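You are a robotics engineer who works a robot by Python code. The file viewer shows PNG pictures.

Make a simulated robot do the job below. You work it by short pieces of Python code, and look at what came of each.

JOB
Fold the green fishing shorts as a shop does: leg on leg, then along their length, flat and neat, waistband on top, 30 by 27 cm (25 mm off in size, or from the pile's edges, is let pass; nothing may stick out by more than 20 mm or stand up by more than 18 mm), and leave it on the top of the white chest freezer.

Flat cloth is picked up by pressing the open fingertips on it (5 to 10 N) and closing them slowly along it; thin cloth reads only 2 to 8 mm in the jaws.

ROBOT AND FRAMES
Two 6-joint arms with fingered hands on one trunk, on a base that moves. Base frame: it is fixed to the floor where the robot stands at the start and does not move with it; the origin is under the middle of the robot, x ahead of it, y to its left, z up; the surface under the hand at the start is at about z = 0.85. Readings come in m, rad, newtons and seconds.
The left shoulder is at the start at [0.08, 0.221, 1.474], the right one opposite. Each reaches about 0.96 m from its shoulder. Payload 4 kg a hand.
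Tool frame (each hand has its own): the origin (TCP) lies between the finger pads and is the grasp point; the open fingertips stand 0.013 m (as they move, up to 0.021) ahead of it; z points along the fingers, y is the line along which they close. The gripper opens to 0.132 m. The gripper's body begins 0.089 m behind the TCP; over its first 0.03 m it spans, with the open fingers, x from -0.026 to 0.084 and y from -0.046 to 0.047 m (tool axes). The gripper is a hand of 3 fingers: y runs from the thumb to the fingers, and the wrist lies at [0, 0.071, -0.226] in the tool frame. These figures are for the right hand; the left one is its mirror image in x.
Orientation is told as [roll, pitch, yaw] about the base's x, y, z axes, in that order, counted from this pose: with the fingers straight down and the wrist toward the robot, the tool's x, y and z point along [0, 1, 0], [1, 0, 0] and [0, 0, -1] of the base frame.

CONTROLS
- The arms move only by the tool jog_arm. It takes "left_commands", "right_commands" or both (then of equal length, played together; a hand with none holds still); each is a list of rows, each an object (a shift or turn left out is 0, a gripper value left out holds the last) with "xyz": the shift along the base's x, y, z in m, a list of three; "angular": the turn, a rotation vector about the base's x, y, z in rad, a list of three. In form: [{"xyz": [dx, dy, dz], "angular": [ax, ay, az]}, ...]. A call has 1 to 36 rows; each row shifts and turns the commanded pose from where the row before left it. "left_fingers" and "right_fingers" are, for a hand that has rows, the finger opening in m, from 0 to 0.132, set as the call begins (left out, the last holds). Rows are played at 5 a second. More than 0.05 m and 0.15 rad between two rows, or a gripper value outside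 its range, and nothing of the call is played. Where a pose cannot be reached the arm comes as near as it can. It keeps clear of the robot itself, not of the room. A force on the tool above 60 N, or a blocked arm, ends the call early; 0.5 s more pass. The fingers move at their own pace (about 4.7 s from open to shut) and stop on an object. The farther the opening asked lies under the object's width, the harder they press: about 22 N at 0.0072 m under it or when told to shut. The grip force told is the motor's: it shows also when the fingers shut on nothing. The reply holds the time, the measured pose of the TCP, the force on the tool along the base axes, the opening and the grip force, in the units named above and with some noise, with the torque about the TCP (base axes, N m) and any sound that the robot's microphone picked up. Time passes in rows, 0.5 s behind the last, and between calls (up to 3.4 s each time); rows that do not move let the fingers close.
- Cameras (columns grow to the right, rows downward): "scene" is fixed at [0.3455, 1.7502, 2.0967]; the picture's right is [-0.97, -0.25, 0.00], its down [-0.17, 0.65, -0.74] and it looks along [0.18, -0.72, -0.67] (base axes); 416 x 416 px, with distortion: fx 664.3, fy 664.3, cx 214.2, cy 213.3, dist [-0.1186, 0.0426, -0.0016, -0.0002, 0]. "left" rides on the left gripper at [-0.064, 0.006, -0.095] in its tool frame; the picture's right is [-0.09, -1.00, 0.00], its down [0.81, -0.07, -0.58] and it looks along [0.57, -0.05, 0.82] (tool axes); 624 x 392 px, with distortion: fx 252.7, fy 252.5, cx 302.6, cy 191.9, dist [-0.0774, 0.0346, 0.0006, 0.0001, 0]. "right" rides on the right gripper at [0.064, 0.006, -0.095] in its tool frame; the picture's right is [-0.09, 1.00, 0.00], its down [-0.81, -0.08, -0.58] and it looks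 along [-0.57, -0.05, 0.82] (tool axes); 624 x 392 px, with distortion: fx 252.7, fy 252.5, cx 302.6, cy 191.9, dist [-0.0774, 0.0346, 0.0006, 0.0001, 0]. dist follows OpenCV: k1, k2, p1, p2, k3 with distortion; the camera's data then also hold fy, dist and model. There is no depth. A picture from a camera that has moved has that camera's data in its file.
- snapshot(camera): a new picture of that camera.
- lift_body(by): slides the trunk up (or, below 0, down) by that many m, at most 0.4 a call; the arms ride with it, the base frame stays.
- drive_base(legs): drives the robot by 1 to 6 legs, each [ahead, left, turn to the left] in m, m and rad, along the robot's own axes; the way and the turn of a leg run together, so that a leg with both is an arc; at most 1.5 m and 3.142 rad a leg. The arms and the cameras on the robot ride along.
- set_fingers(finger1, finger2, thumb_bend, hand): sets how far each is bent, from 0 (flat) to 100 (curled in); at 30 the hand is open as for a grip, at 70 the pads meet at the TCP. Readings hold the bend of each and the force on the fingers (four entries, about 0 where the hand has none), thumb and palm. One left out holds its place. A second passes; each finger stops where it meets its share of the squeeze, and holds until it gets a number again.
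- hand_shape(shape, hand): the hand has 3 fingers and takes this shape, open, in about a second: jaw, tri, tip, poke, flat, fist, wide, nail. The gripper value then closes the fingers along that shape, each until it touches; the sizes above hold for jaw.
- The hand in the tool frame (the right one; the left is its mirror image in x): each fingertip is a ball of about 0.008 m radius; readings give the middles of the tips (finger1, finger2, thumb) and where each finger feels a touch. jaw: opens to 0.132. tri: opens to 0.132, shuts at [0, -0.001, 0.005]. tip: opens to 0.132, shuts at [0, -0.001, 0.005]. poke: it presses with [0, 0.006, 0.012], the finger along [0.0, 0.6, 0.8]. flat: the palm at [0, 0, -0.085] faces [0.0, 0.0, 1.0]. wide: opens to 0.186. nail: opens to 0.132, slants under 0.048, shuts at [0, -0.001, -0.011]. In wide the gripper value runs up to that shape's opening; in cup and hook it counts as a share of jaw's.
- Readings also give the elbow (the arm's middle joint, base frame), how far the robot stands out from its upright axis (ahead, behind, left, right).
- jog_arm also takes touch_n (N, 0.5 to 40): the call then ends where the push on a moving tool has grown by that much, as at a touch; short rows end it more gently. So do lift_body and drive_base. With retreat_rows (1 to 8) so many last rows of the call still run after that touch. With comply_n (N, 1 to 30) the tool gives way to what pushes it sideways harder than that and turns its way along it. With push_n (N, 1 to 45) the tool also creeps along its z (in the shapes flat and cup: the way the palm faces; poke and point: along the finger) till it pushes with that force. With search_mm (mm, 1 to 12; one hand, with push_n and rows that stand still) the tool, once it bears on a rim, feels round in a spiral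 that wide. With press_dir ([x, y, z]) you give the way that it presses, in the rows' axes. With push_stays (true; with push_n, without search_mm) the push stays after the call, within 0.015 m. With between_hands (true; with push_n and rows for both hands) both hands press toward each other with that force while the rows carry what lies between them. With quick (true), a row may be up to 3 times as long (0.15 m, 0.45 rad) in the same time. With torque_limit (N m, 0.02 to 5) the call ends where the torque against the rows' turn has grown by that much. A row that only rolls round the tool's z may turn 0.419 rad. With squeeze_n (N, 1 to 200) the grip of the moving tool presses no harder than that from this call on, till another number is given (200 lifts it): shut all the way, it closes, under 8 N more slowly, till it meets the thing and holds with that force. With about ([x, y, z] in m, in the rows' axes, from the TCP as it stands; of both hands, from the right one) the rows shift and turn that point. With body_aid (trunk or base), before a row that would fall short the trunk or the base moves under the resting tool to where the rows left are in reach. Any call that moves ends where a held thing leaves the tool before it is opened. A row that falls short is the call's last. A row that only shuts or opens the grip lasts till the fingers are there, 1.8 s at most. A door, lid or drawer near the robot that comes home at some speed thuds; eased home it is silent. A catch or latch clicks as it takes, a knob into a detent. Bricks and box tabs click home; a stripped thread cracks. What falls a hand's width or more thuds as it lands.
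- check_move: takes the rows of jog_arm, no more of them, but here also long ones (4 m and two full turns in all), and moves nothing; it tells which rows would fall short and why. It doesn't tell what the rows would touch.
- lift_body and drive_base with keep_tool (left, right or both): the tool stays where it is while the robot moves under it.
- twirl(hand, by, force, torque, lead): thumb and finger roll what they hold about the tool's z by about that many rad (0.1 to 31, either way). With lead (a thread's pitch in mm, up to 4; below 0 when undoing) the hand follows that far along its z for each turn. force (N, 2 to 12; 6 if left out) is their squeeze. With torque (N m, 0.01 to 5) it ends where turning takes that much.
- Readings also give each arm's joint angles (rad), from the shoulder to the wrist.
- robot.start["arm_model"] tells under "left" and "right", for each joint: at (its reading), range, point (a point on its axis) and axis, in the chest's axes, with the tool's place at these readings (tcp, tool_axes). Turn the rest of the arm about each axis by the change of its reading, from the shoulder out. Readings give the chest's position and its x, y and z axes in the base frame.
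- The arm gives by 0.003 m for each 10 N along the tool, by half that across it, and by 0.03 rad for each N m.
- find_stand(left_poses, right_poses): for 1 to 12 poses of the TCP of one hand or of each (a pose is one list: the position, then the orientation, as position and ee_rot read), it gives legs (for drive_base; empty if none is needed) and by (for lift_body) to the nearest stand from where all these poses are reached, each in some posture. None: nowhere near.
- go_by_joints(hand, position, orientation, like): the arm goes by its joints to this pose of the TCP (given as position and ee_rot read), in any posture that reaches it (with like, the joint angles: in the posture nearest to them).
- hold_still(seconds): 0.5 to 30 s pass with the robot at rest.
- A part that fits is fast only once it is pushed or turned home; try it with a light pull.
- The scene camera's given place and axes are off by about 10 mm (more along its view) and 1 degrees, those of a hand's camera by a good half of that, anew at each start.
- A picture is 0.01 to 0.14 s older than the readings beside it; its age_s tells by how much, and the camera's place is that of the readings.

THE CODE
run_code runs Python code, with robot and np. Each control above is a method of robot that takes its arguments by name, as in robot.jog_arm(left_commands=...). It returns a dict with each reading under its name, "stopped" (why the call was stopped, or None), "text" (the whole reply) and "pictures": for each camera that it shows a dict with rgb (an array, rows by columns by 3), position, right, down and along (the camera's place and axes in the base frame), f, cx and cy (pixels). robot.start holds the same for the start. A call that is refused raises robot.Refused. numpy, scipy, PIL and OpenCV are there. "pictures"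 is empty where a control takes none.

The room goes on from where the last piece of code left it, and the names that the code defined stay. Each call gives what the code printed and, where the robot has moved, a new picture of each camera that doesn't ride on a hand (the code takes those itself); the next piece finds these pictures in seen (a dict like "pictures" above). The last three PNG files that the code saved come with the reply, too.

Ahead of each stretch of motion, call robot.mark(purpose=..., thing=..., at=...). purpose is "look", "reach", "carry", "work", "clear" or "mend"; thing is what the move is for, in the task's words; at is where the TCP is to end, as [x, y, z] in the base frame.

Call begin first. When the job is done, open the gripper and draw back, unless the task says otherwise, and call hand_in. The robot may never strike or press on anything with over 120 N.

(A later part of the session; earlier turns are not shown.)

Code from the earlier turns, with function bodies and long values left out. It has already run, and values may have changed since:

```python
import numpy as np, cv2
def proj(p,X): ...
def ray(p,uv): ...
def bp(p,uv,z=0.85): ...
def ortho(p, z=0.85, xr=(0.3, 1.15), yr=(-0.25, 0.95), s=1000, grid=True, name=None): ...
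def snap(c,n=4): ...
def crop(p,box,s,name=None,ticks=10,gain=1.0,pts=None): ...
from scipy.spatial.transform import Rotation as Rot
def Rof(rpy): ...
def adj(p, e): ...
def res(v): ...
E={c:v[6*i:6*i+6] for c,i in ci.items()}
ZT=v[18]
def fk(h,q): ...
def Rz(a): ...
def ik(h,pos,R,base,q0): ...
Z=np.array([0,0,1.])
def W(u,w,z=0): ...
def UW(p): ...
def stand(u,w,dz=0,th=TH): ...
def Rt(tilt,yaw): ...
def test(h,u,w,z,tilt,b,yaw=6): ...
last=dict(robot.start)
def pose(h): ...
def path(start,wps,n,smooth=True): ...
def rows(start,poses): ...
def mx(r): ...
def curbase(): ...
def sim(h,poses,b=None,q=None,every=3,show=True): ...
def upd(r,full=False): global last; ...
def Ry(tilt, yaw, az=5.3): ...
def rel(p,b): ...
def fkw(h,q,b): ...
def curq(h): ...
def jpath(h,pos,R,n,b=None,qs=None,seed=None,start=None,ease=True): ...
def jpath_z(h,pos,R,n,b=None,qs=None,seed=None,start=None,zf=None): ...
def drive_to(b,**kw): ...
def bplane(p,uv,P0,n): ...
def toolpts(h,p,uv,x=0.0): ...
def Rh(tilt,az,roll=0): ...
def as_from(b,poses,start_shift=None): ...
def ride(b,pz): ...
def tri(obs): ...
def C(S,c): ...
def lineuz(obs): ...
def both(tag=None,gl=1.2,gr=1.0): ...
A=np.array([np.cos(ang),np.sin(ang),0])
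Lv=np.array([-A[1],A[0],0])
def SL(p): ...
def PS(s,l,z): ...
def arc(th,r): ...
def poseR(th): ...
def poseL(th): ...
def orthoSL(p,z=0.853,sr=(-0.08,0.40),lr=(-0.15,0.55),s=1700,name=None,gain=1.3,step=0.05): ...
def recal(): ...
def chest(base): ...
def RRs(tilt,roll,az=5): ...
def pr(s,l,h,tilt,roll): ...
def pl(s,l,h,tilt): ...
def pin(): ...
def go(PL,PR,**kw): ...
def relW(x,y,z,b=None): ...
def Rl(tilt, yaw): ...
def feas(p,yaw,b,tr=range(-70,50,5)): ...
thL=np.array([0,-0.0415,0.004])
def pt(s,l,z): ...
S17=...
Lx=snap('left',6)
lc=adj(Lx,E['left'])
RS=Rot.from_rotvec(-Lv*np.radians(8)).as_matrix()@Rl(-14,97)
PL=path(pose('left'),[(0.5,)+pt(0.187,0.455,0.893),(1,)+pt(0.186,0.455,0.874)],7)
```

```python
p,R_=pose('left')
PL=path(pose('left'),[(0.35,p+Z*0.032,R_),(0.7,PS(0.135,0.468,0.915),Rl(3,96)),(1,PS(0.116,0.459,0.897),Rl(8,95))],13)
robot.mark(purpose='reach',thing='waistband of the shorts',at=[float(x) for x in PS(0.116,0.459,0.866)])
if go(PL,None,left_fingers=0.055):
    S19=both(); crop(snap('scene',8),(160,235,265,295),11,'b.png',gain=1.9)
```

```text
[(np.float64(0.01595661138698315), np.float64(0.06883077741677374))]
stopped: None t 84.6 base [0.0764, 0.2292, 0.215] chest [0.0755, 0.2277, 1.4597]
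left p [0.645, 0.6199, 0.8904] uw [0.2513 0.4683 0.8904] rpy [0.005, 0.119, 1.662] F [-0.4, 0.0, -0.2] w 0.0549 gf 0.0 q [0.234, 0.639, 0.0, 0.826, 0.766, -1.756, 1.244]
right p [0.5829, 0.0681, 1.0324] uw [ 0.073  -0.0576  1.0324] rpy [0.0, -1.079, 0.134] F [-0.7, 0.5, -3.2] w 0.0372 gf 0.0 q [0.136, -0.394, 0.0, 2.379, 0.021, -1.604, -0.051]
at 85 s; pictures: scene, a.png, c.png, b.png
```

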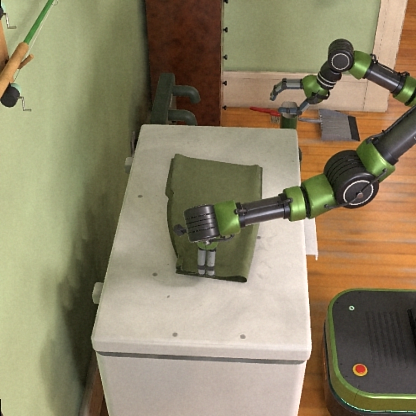

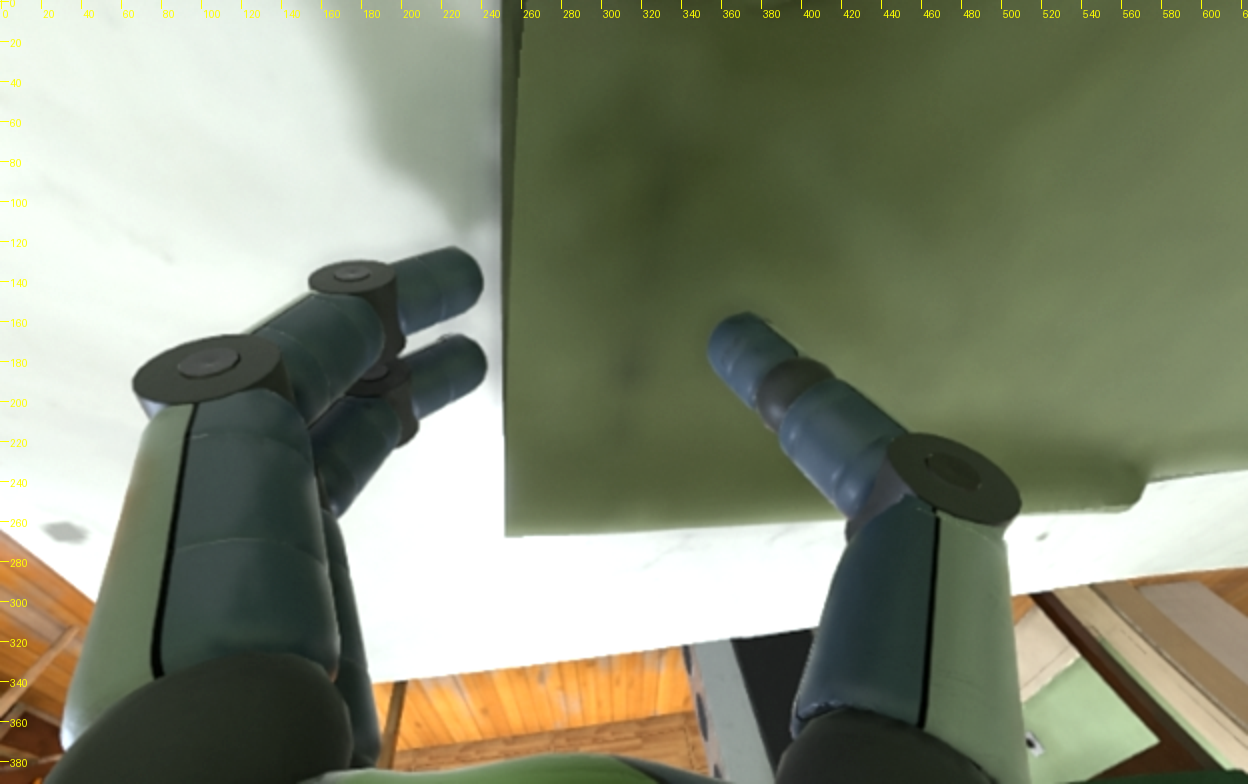

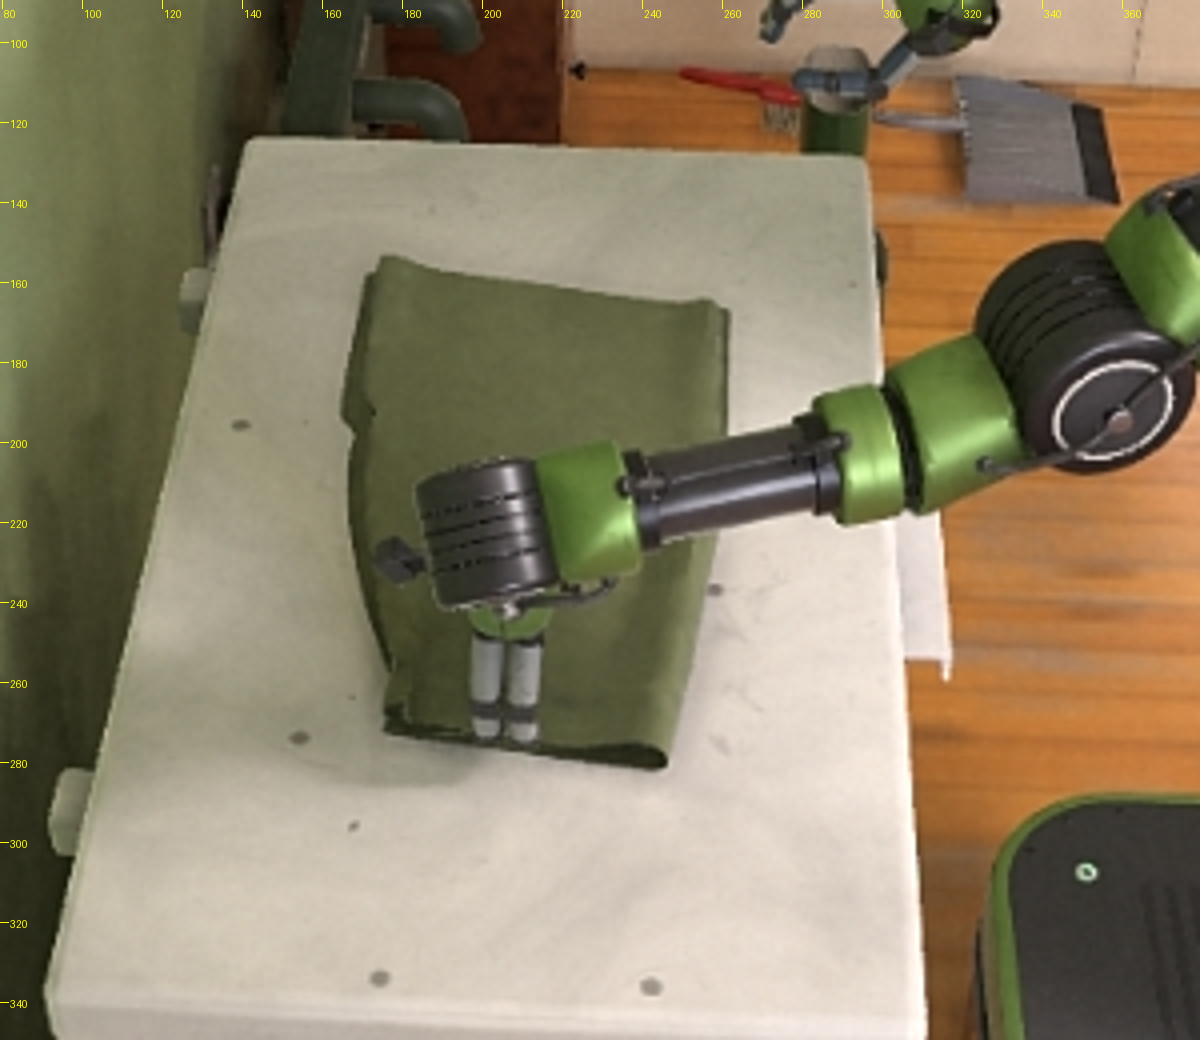

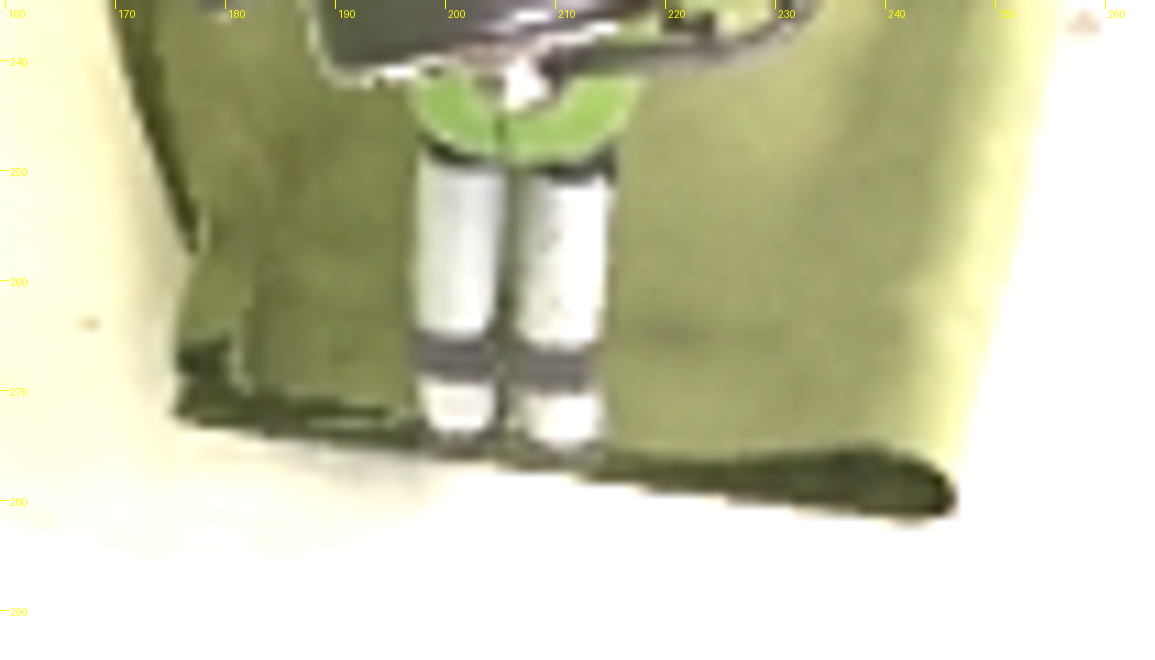

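```python
from matplotlib.path import Path as MP
poly=np.array([(0.017,0.482),(0.202,0.481),(0.201,0.44),(0.25,0.34),(0.27,0.26),(0.278,0.20),(0.292,0.185),(0.311,0.008),(0.036,0.004),(0.024,0.165),(0.009,0.185)])
g=np.stack(np.meshgrid(np.arange(0,.33,.002),np.arange(0,.49,.002)),-1).reshape(-1,2); g=g[MP(poly).contains_points(g)]
def evalfold(phi,e_target):
    n=np.array([-np.sin(np.radians(phi)),np.cos(np.radians(phi))]); t=np.array([n[1],-n[0]])
    top=(poly@n).max(); c=top-e_target   # crease place along n
    def F(P): a=P@n; return np.stack([P@t,np.abs(a-c)],1)
    G=F(g); Pp=F(poly); out={}
    for q in (0,1,2,4):
        lo,hi=np.percentile(G,q,0),np.percentile(G,100-q,0); out[q]=((hi-lo)*1000).round().astype(int).tolist()
    e=Pp[:,1].max()
    print(f'phi {phi} e {e_target}: size',out,'waist short',((e-Pp[:2,1])*1000).round(),'hem short (outer,inner)',((e-Pp[7:9,1])*1000).round(),'crease l at s=.02,.28',[(round((c-n[0]*s)/n[1],3)) for s in (.02,.28)])
for phi in (0,4,6,8,10):
    for e in (0.256,0.262,0.268): evalfold(phi,e)
```

```text
Traceback (most recent call last):
  File "code49", line 2, in <module>
    from matplotlib.path import Path as MP
ModuleNotFoundError: No module named 'matplotlib'
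at 85 s; pictures: none, as the robot has not moved
```

```python
poly=np.array([(0.017,0.482),(0.202,0.481),(0.201,0.44),(0.25,0.34),(0.27,0.26),(0.278,0.20),(0.292,0.185),(0.311,0.008),(0.036,0.004),(0.024,0.165),(0.009,0.185)])
m=np.zeros((500,340),'u1'); cv2.fillPoly(m,[(poly*1000).round().astype('i4')],1); g=np.argwhere(m)[:,::-1]/1000
def evalfold(phi,e_target):
    n=np.array([-np.sin(np.radians(phi)),np.cos(np.radians(phi))]); t=np.array([n[1],-n[0]])
    top=(poly@n).max(); c=top-e_target   # crease place along n
    def F(P): a=P@n; return np.stack([P@t,np.abs(a-c)],1)
    G=F(g); Pp=F(poly); out={}
    for q in (0,1,2,4):
        lo,hi=np.percentile(G,q,0),np.percentile(G,100-q,0); out[q]=((hi-lo)*1000).round().astype(int).tolist()
    e=Pp[:,1].max()
    print(f'phi {phi} e {e_target}: size',out,'waist short',((e-Pp[:2,1])*1000).round(),'hem short',((e-Pp[7:9,1])*1000).round(),'crease',[round(float((c-n[0]*s)/n[1]),3) for s in (.02,.28)])
for phi in (0,4,6,8,10):
    for e in (0.256,0.262,0.268): evalfold(phi,e)
```

```text
phi 0 e 0.256: size {0: [302, 256], 1: [280, 248], 2: [269, 239], 4: [249, 222]} waist short [0. 1.] hem short [38. 34.] crease [0.226, 0.226]
phi 0 e 0.262: size {0: [302, 262], 1: [280, 254], 2: [269, 245], 4: [249, 228]} waist short [0. 1.] hem short [50. 46.] crease [0.22, 0.22]
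phi 0 e 0.268: size {0: [302, 268], 1: [280, 260], 2: [269, 251], 4: [249, 234]} waist short [0. 1.] hem short [62. 58.] crease [0.214, 0.214]
phi 4 e 0.256: size {0: [289, 256], 1: [266, 241], 2: [256, 232], 4: [240, 220]} waist short [ 0. 14.] hem short [19. 34.] crease [0.226, 0.244]
phi 4 e 0.262: size {0: [289, 262], 1: [266, 247], 2: [256, 238], 4: [240, 221]} waist short [ 0. 14.] hem short [31. 46.] crease [0.22, 0.238]
phi 4 e 0.268: size {0: [289, 268], 1: [266, 253], 2: [256, 244], 4: [240, 227]} waist short [ 0. 14.] hem short [43. 58.] crease [0.214, 0.232]
phi 6 e 0.256: size {0: [282, 256], 1: [263, 239], 2: [253, 232], 4: [237, 221]} waist short [ 0. 20.] hem short [10. 35.] crease [0.225, 0.252]
phi 6 e 0.262: size {0: [282, 262], 1: [263, 244], 2: [253, 235], 4: [237, 221]} waist short [ 0. 20.] hem short [22. 47.] crease [0.219, 0.246]
phi 6 e 0.268: size {0: [282, 268], 1: [263, 250], 2: [253, 241], 4: [237, 224]} waist short [ 0. 20.] hem short [34. 59.] crease [0.213, 0.24]
phi 8 e 0.256: size {0: [281, 256], 1: [261, 241], 2: [251, 233], 4: [236, 222]} waist short [ 0. 27.] hem short [ 2. 36.] crease [0.224, 0.26]
phi 8 e 0.262: size {0: [281, 262], 1: [261, 243], 2: [251, 234], 4: [236, 222]} waist short [ 0. 27.] hem short [14. 48.] crease [0.218, 0.254]
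phi 8 e 0.268: size {0: [281, 268], 1: [261, 248], 2: [251, 238], 4: [236, 223]} waist short [ 0. 27.] hem short [26. 60.] crease [0.212, 0.248]
phi 10 e 0.256: size {0: [284, 262], 1: [260, 244], 2: [251, 236], 4: [236, 223]} waist short [ 6. 39.] hem short [ 0. 44.] crease [0.223, 0.268]
phi 10 e 0.262: size {0: [284, 262], 1: [260, 244], 2: [251, 235], 4: [236, 222]} waist short [ 0. 33.] hem short [ 6. 50.] crease [0.216, 0.262]
phi 10 e 0.268: size {0: [284, 268], 1: [260, 246], 2: [251, 237], 4: [236, 223]} waist short [ 0. 33.] hem short [18. 62.] crease [0.21, 0.256]
at 85 s; pictures: none, as the robot has not moved
```

```python
lc=C(S19,'left')
print('lower edge',SL(bp(lc,[(250.3,20),(250.5,100),(251,180)],ZT+.003)))
def tipsL():
    p,R_=pose('left'); return SL(p+np.array(last['left_fingertips'])@R_.T)
print(tipsL())
RGL=Rl(5,95)
PL=path(pose('left'),[(1,PS(0.116,0.4605,0.873),RGL)],4)
if go(PL,None):
    upd(robot.jog_arm(left_commands=[{'xyz':[0,0,-0.002]}]*2+[{}]*5,push_n=6))
    print(tipsL(),last['left_finger forces'],last['left_ft_torque'],np.array(last['left_ft_torque'])@A)
    S20=both()
```

```text
lower edge [[0.1735 0.4834 0.8509]
 [0.1367 0.4839 0.8509]
 [0.0856 0.4846 0.8509]]
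[[0.1269 0.4949 0.8814]
 [0.1035 0.4951 0.8816]
 [0.1146 0.424  0.8909]]
[(np.float64(0.004356887736227079), np.float64(0.008075665778991992))]
stopped: None t 85.9 base [0.0764, 0.2292, 0.215] chest [0.0755, 0.2276, 1.4597]
left p [0.6457, 0.6196, 0.8733] uw [0.2519 0.4678 0.8733] rpy [0.005, 0.091, 1.66] F [0.1, 0.2, -0.4] w 0.0549 gf 0.1 q [0.223, 0.649, 0.0, 0.764, 0.737, -1.703, 1.211]
right p [0.5828, 0.0681, 1.0324] uw [ 0.0729 -0.0576  1.0324] rpy [0.0, -1.079, 0.134] F [-0.8, 0.4, -3.2] w 0.0372 gf 0.0 q [0.136, -0.394, 0.0, 2.379, 0.021, -1.604, -0.051]
stopped: None t 87.5 base [0.0764, 0.2292, 0.215] chest [0.0743, 0.2268, 1.4597]
left p [0.6465, 0.62, 0.8671] uw [0.2527 0.468  0.8671] rpy [0.002, 0.082, 1.66] F [-2.1, -1.1, 7.6] w 0.054 gf 0.2 q [0.222, 0.661, 0.0, 0.724, 0.728, -1.676, 1.194]
right p [0.5825, 0.0676, 1.0323] uw [ 0.0725 -0.058   1.0323] rpy [0.002, -1.079, 0.133] F [-0.8, 0.6, -3.1] w 0.0372 gf 0.0 q [0.136, -0.393, 0.0, 2.377, 0.021, -1.604, -0.051]
[[0.1285 0.4952 0.8594]
 [0.1051 0.4953 0.8596]
 [0.116  0.424  0.8662]] [3.4, 4.2, 0.1, 0.1, 0.0, 0.0] [0.31, -0.08, 0.09] 0.30128500944149555
at 88 s; pictures: scene, a.png, b.png, c.png
```

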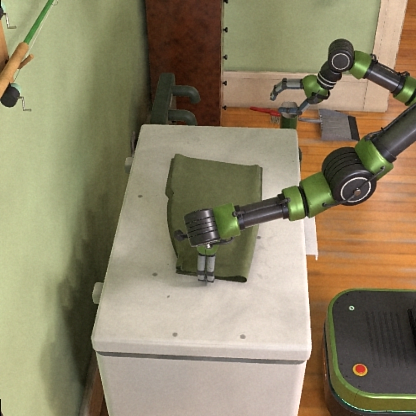

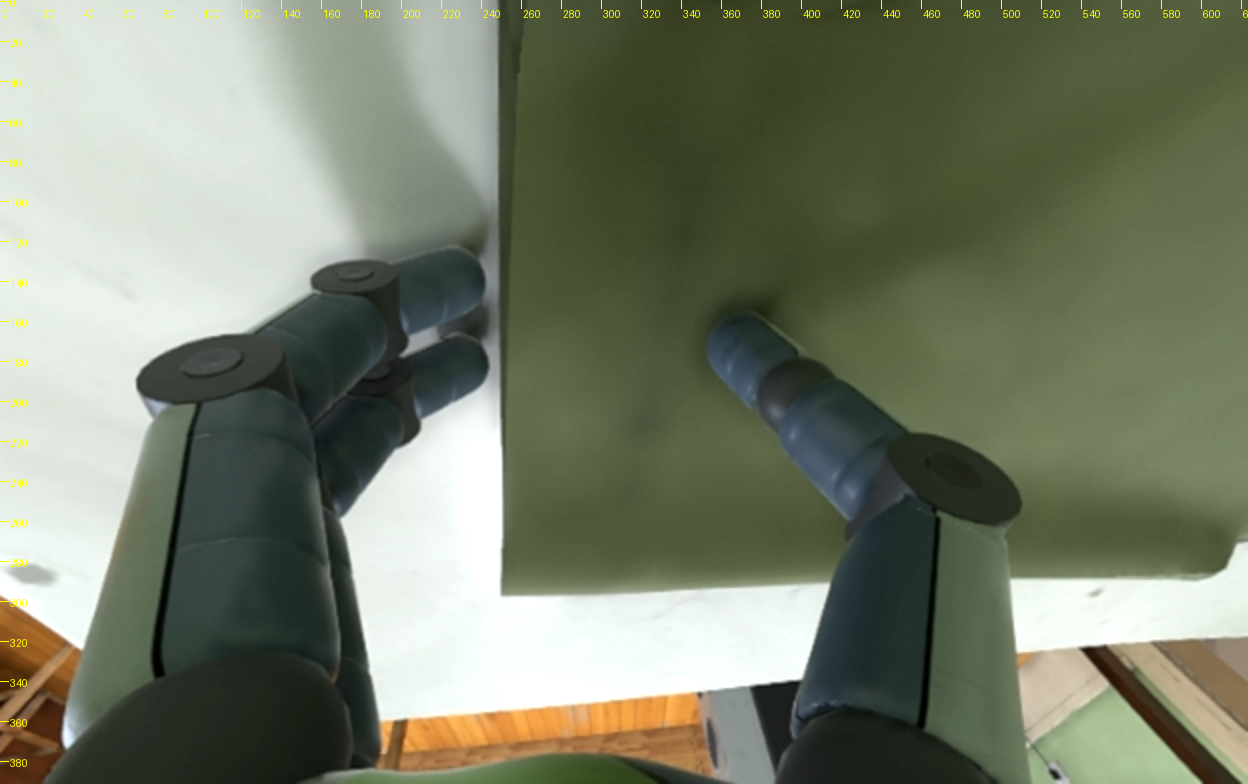

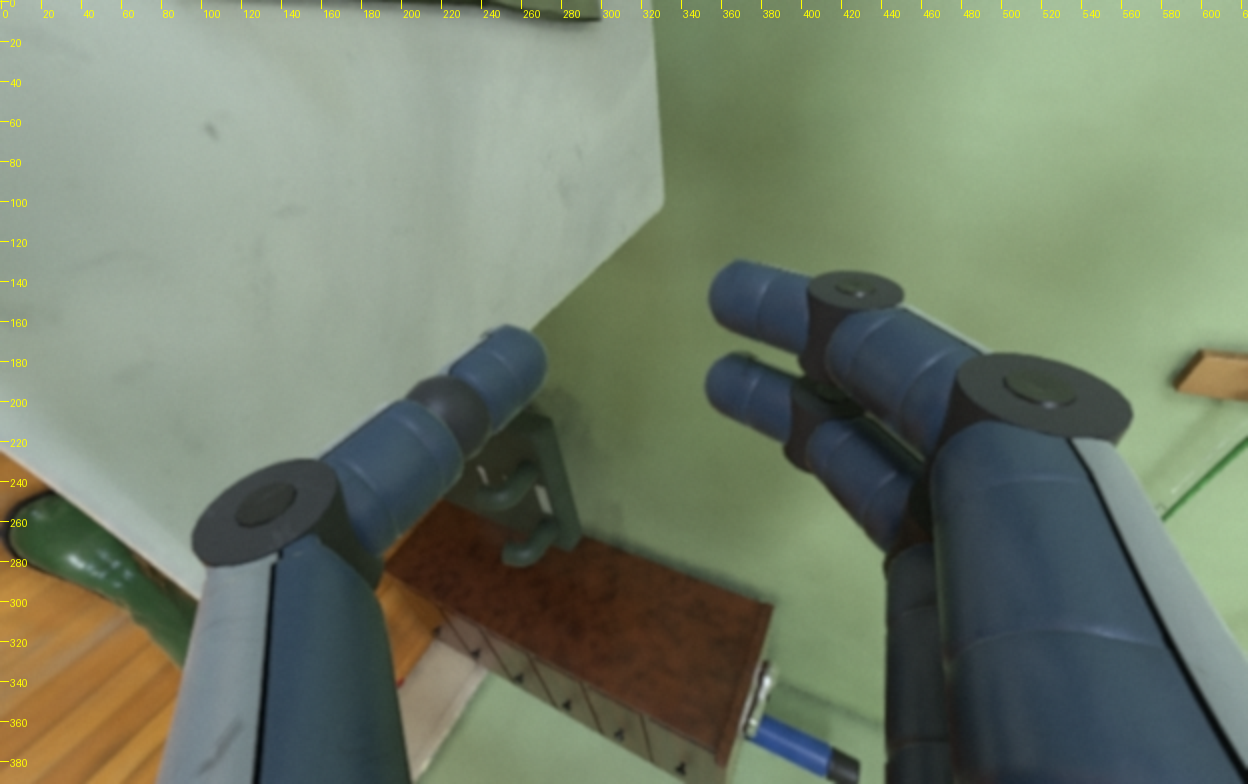

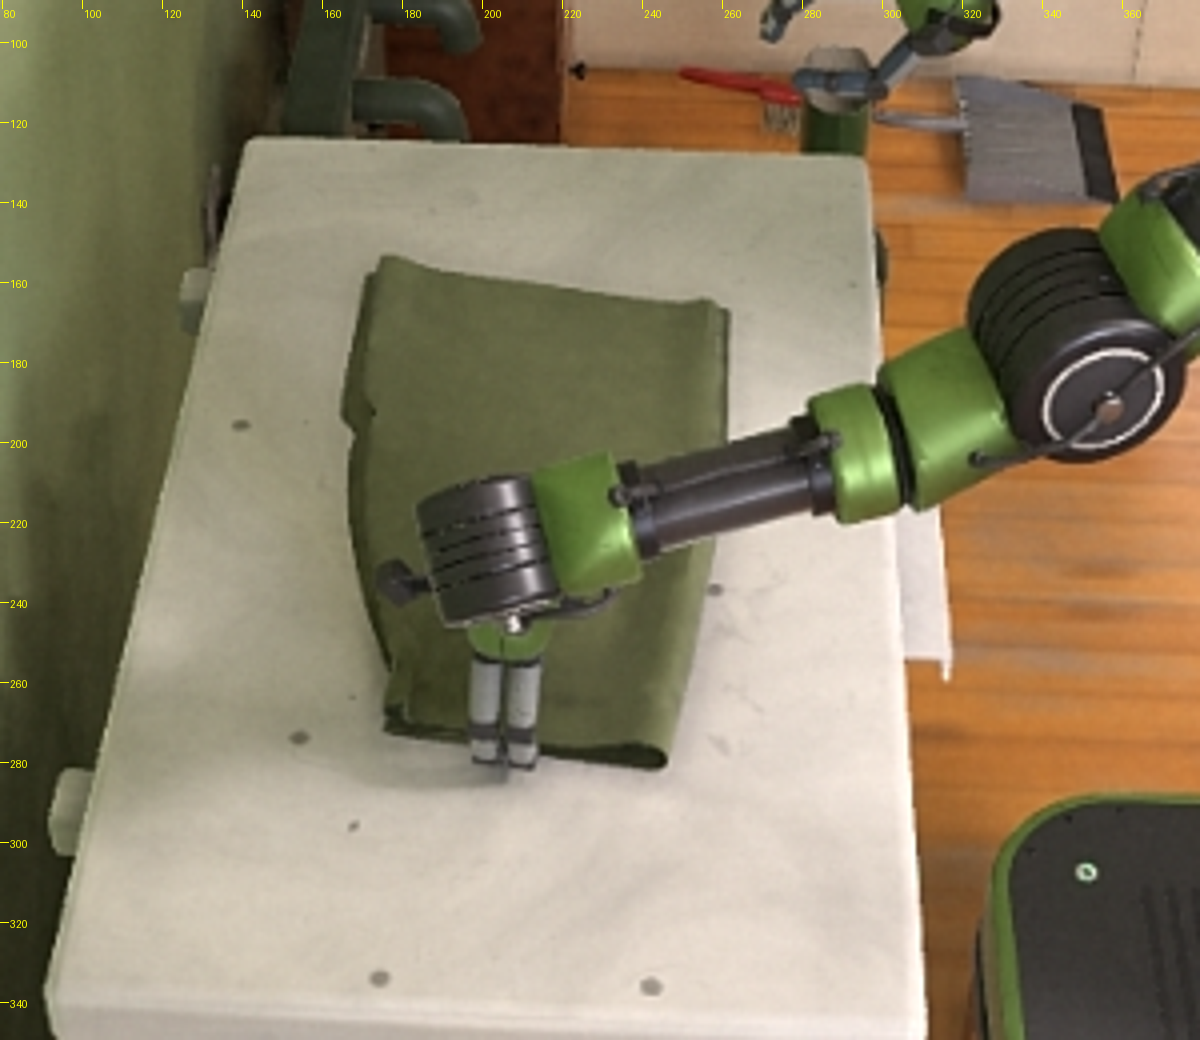

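```python
def rotA(deg): return [float(x) for x in -A*np.radians(deg)]   # + lowers the fingers' side
upd(robot.jog_arm(left_commands=[{'xyz':[0,0,-0.0009],'angular':rotA(-1.45)}]*2+[{}]*3,push_n=7))
print(tipsL(),last['left_finger forces'],np.array(last['left_ft_torque'])@A)
```

```text
stopped: None t 89.0 base [0.0764, 0.2292, 0.215] chest [0.0748, 0.227, 1.4597]
left p [0.6468, 0.6192, 0.8658] uw [0.2529 0.4672 0.8658] rpy [-0.002, 0.038, 1.653] F [-0.1, -0.4, 5.9] w 0.0564 gf 0.0 q [0.204, 0.639, 0.0, 0.773, 0.691, -1.672, 1.21]
right p [0.5826, 0.0677, 1.0324] uw [ 0.0726 -0.058   1.0324] rpy [0.002, -1.079, 0.133] F [-0.8, 0.7, -3.2] w 0.0372 gf 0.0 q [0.136, -0.393, 0.0, 2.379, 0.021, -1.604, -0.051]
[[0.1289 0.4963 0.8597]
 [0.1059 0.4956 0.8594]
 [0.116  0.4233 0.8633]] [1.4, 1.2, 0.0, 0.1, 0.0, 0.0] 0.032642858568934306
at 89 s; pictures: scene
```

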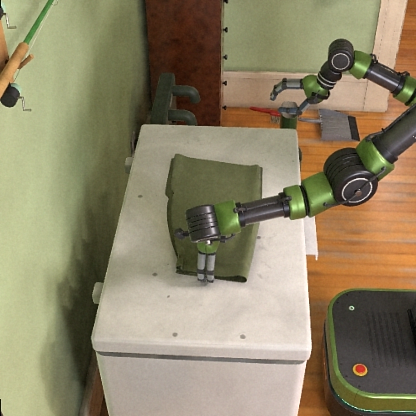

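```python
rw=[{'xyz':[float(x) for x in -Lv*0.0027],'angular':rotA(0.3)}]*5+[{}]
upd(robot.jog_arm(left_commands=rw,push_n=7,left_fingers=0.028))
print(tipsL(),last['left_finger forces'],np.array(last['left_ft_torque'])@A)
S21=both(); crop(S21['left'],(170,60,450,300),4,'b.png',gain=1.7)
```

```text
stopped: None t 90.9 base [0.0764, 0.2292, 0.217] chest [0.0744, 0.2273, 1.4597]
left p [0.6479, 0.6067, 0.8642] uw [0.2513 0.4548 0.8642] rpy [0.0, 0.063, 1.655] F [-0.7, 1.8, 8.0] w 0.0183 gf 1.4 q [0.192, 0.635, 0.0, 0.768, 0.717, -1.667, 1.218]
right p [0.5825, 0.0681, 1.0325] uw [ 0.0726 -0.0576  1.0325] rpy [0.0, -1.079, 0.133] F [-0.9, 0.9, -3.0] w 0.0372 gf 0.2 q [0.136, -0.393, 0.0, 2.377, 0.021, -1.604, -0.051]
[[0.1281 0.4624 0.8593]
 [0.1047 0.4632 0.8594]
 [0.1174 0.4349 0.863 ]] [0.5, 0.4, 0.0, 0.1, 0.1, 0.1] -0.05255735253262595
at 91 s; pictures: scene, a.png, c.png, b.png
```

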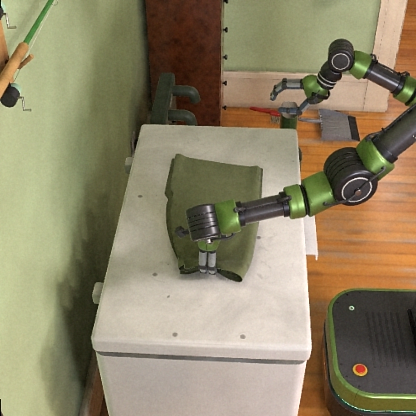

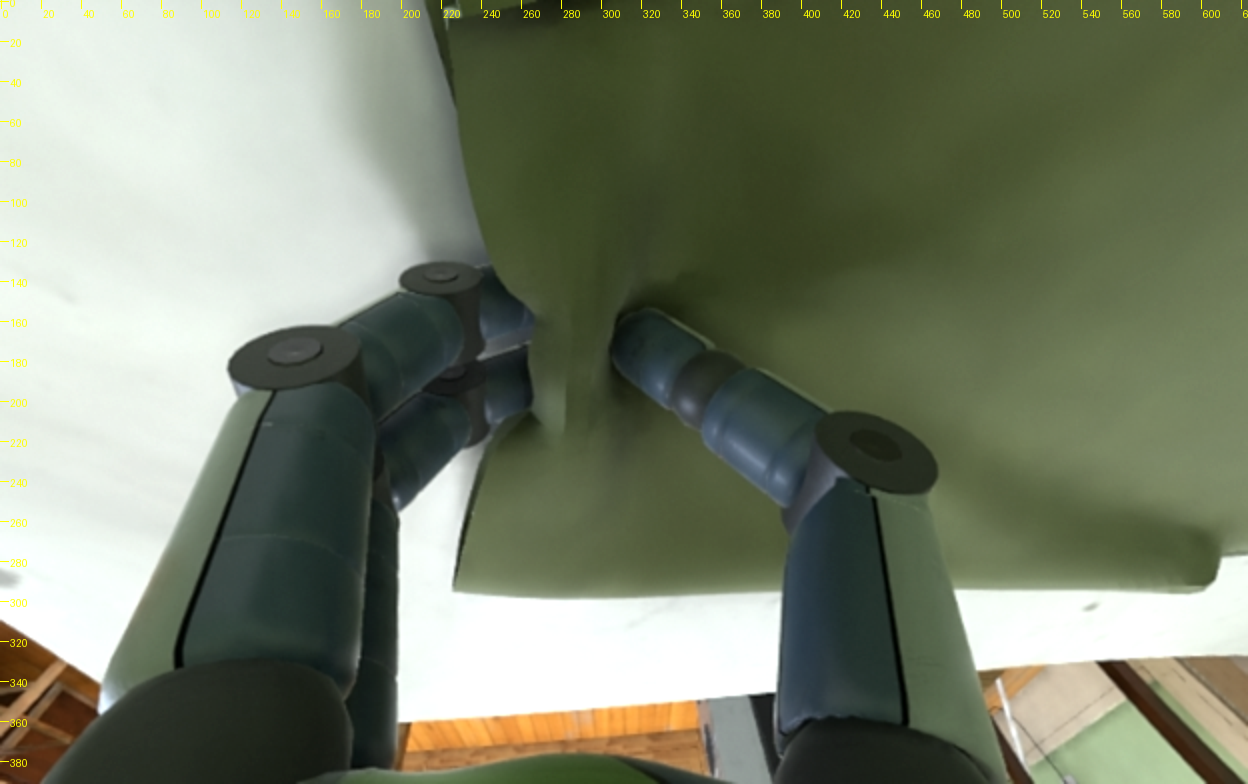

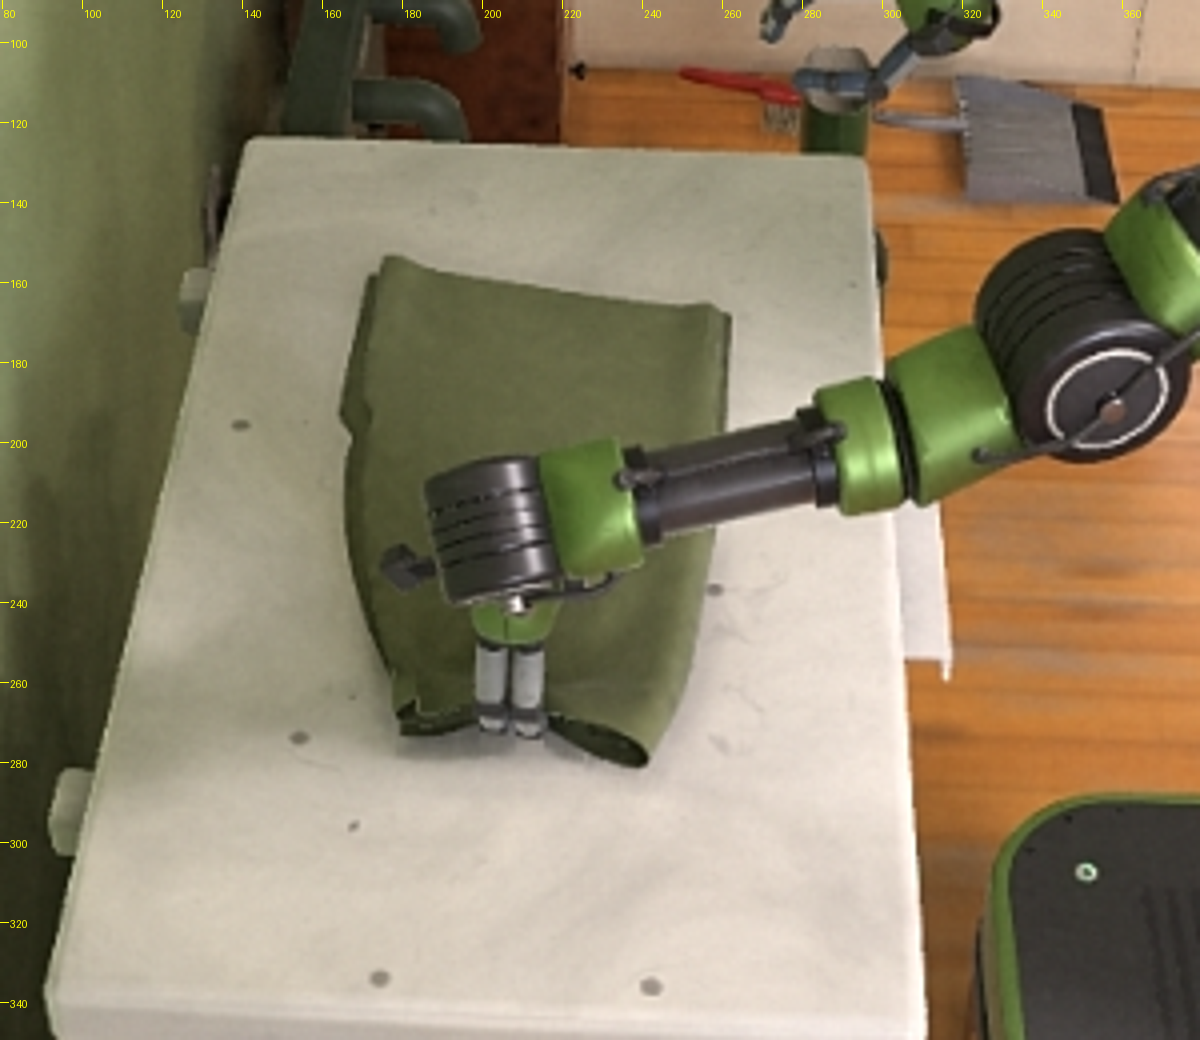

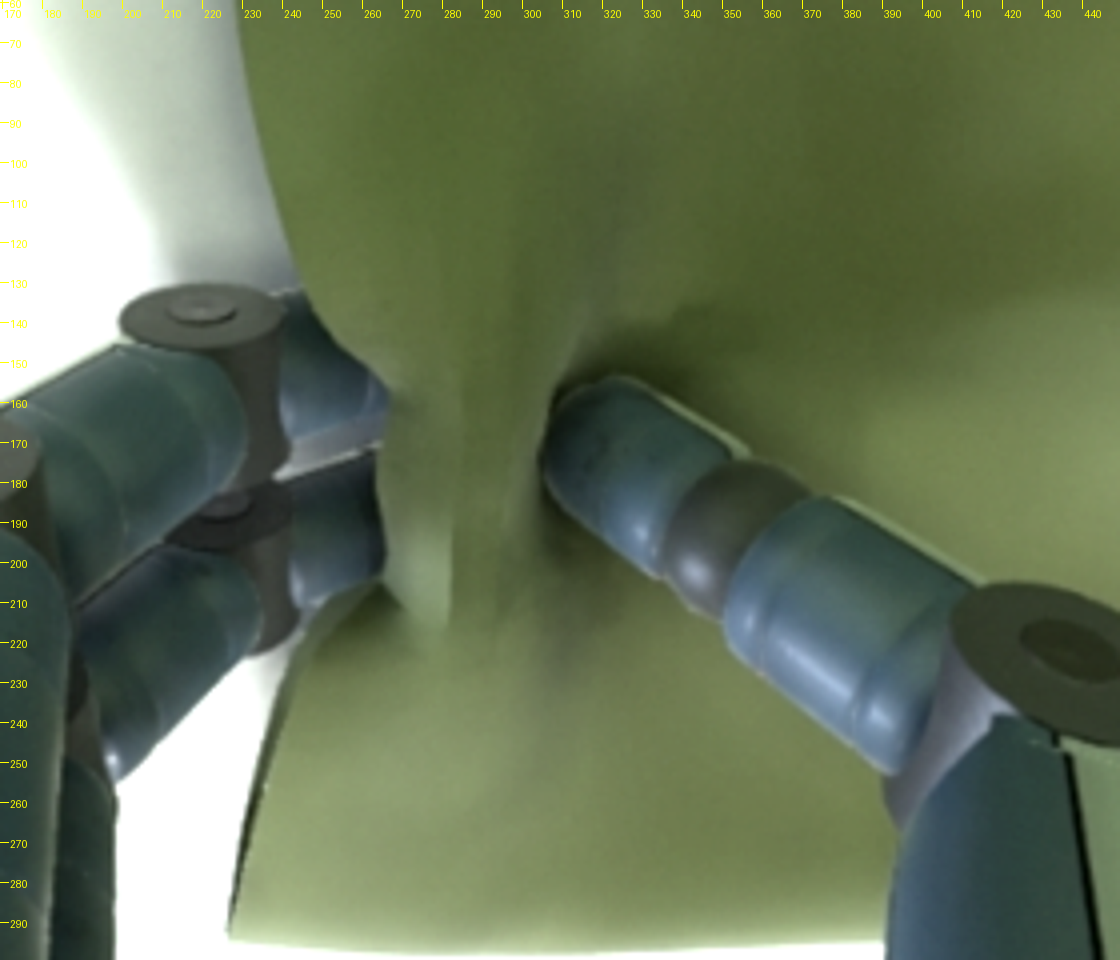

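```python
rw=[{'xyz':[float(x) for x in -Lv*0.001],'angular':rotA(0.8)}]*3+[{}]*3
upd(robot.jog_arm(left_commands=rw,push_n=6,left_fingers=0.0,squeeze_n=16))
print(tipsL(),last['left_finger forces'],last['left_fingertips'])
S22=both(); crop(S22['left'],(170,60,450,300),4,'b.png',gain=1.7)
```

```text
stopped: None t 92.4 base [0.0764, 0.2292, 0.215] chest [0.0748, 0.2275, 1.4596]
left p [0.648, 0.604, 0.8637] uw [0.2508 0.4521 0.8637] rpy [0.0, 0.108, 1.655] F [0.0, 1.6, 4.6] w 0.0159 gf 16.7 q [0.204, 0.651, 0.0, 0.728, 0.754, -1.67, 1.197]
right p [0.5827, 0.0681, 1.0323] uw [ 0.0728 -0.0576  1.0323] rpy [0.0, -1.079, 0.134] F [-1.2, 0.8, -3.0] w 0.0372 gf 0.1 q [0.136, -0.393, 0.0, 2.379, 0.021, -1.604, -0.051]
[[0.1289 0.457  0.8581]
 [0.1045 0.4565 0.8579]
 [0.1166 0.4342 0.8631]] [0.9, 0.6, 0.1, 0.1, 0.0, 0.0] [[-0.0122, 0.013, 0.0042], [0.0122, 0.0123, 0.0045], [-0.0001, -0.0103, 0.0017]]
at 92 s; pictures: scene, a.png, c.png, b.png
```

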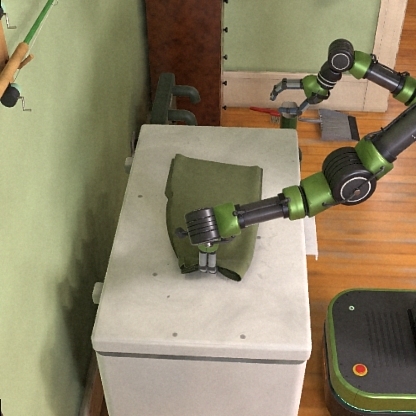

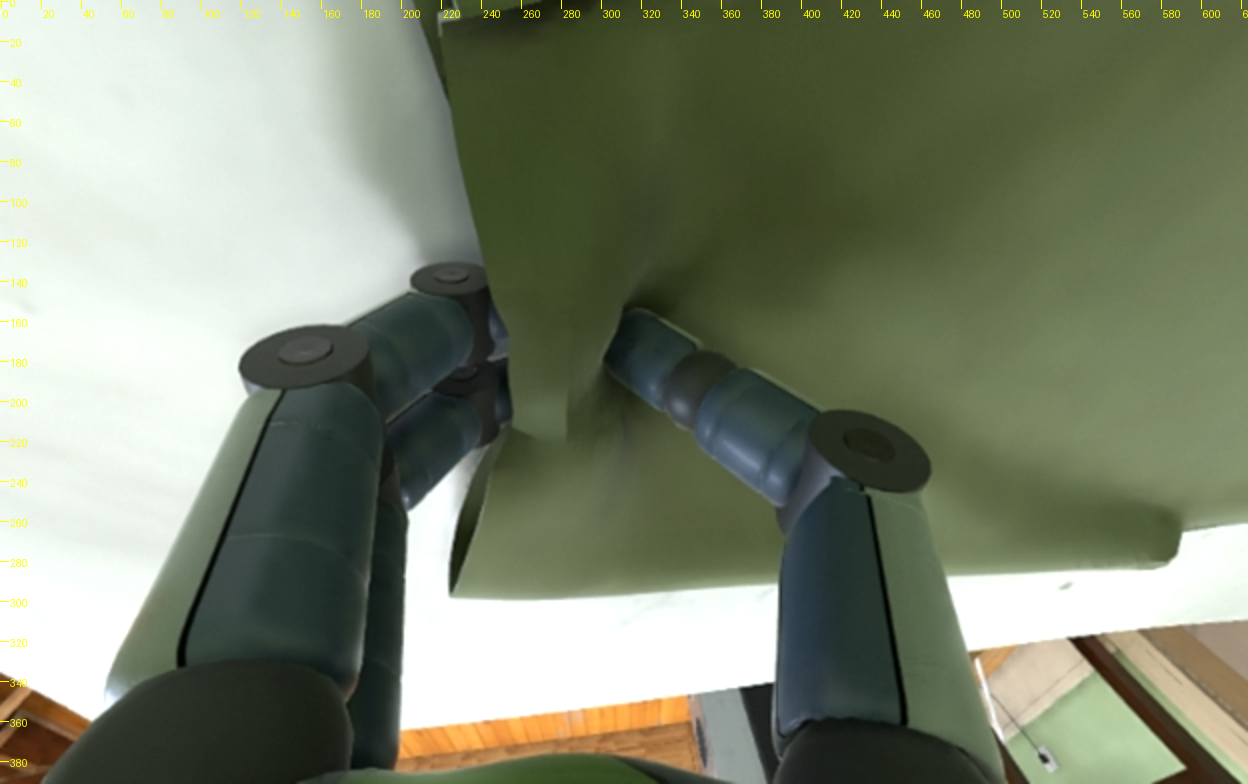

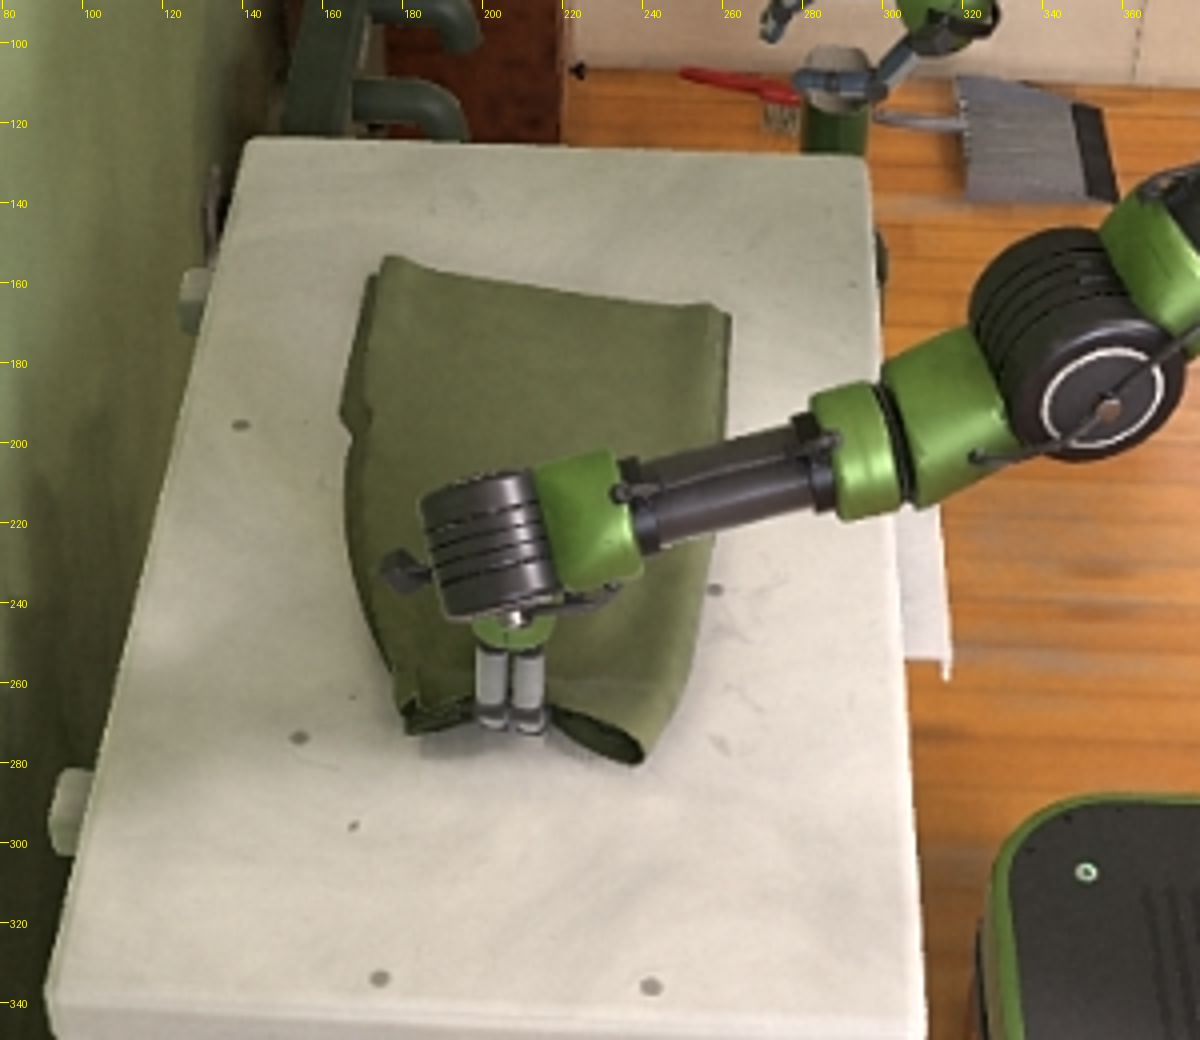

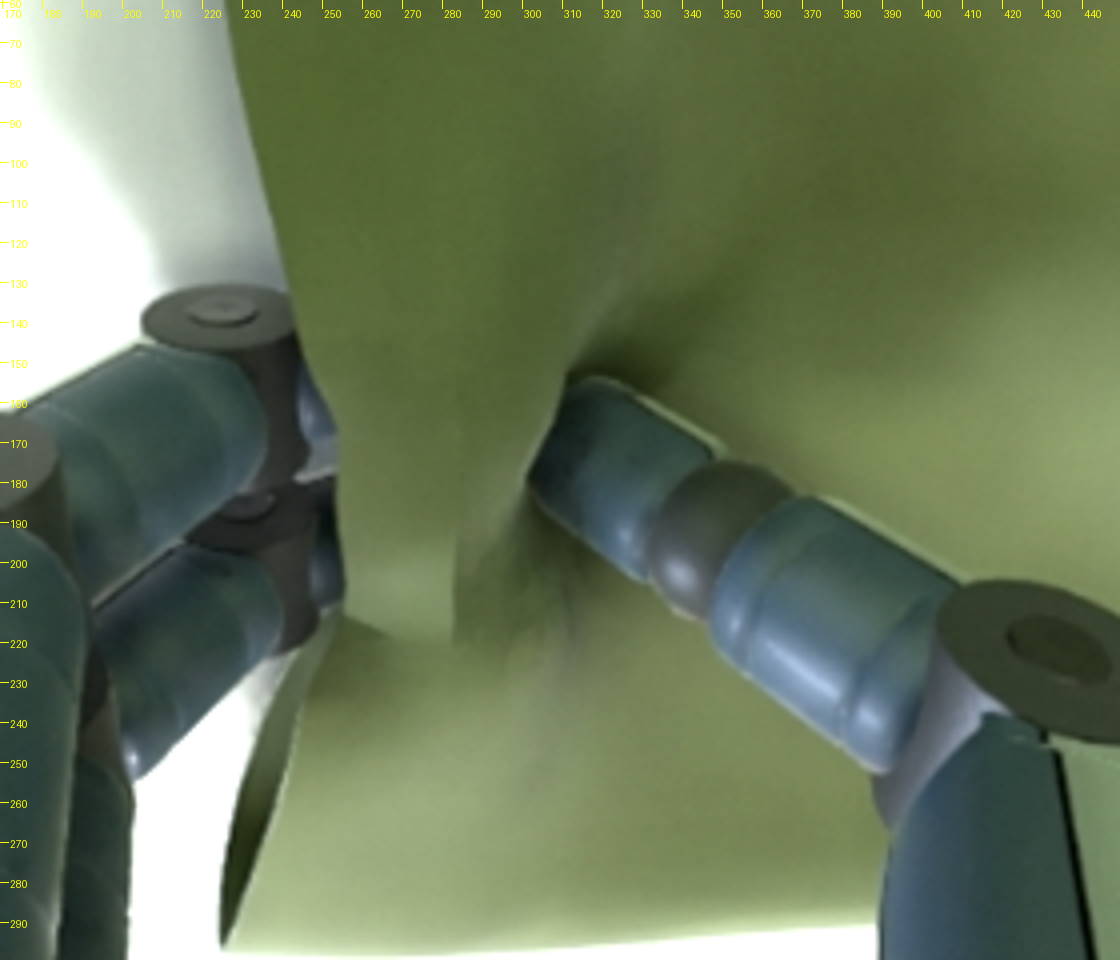

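```python
phi=np.radians(3.5); n2=-np.sin(phi)*A+np.cos(phi)*Lv; t2=np.cos(phi)*A+np.sin(phi)*Lv
g2=np.array([0,0.001,0.003]); ZL=0.851
p,R_=pose('left'); pin0=p+R_@g2; print(SL(pin0))
K=pin0-n2*0.217; K[2]=ZL+0.004; print('crease point',SL(K))
def p2(d,h,tilt,yaw,side=0): R_=Rl(tilt,yaw); return K+n2*d+Z*h+t2*side-R_@g2,R_
PL=path(pose('left'),[(0.3,)+p2(0.207,0.038,7,95.3),(1,)+p2(0.16,0.112,8,96.5)],10)
robot.mark(purpose='work',thing='shorts: fold along their length, waistband on top',at=[float(x) for x in p2(-0.205,0.03,-28,102)[0]])
if go(PL,None):
    print(tipsL(),last['left_fingertips'])
    S23=both(); crop(snap('scene',6),(150,190,280,300),9,'b.png',gain=1.7)
```

```text
[0.1166 0.4453 0.8606]
crease point [0.1298 0.2287 0.855 ]
[(np.float64(0.01362230212879172), np.float64(0.005474626610634507))]
stopped: None t 95.0 base [0.0764, 0.2292, 0.215] chest [0.0756, 0.2274, 1.4597]
left p [0.6554, 0.5461, 0.9674] uw [0.2457 0.3939 0.9674] rpy [0.007, 0.141, 1.683] F [0.0, 0.1, -1.3] w 0.0105 gf 15.9 q [0.119, 0.55, 0.0, 1.197, 0.857, -1.857, 1.559]
right p [0.583, 0.0679, 1.0323] uw [ 0.0731 -0.0579  1.0323] rpy [0.0, -1.079, 0.133] F [-0.9, 1.0, -2.9] w 0.0372 gf 0.1 q [0.136, -0.394, 0.0, 2.379, 0.021, -1.604, -0.051]
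[[0.1306 0.397  0.9619]
 [0.1057 0.3959 0.9603]
 [0.1187 0.3774 0.9663]] [[-0.0122, 0.0111, 0.0039], [0.0127, 0.0108, 0.0057], [0.0, -0.0087, 0.0023]]
at 95 s; pictures: scene, a.png, c.png, b.png
```

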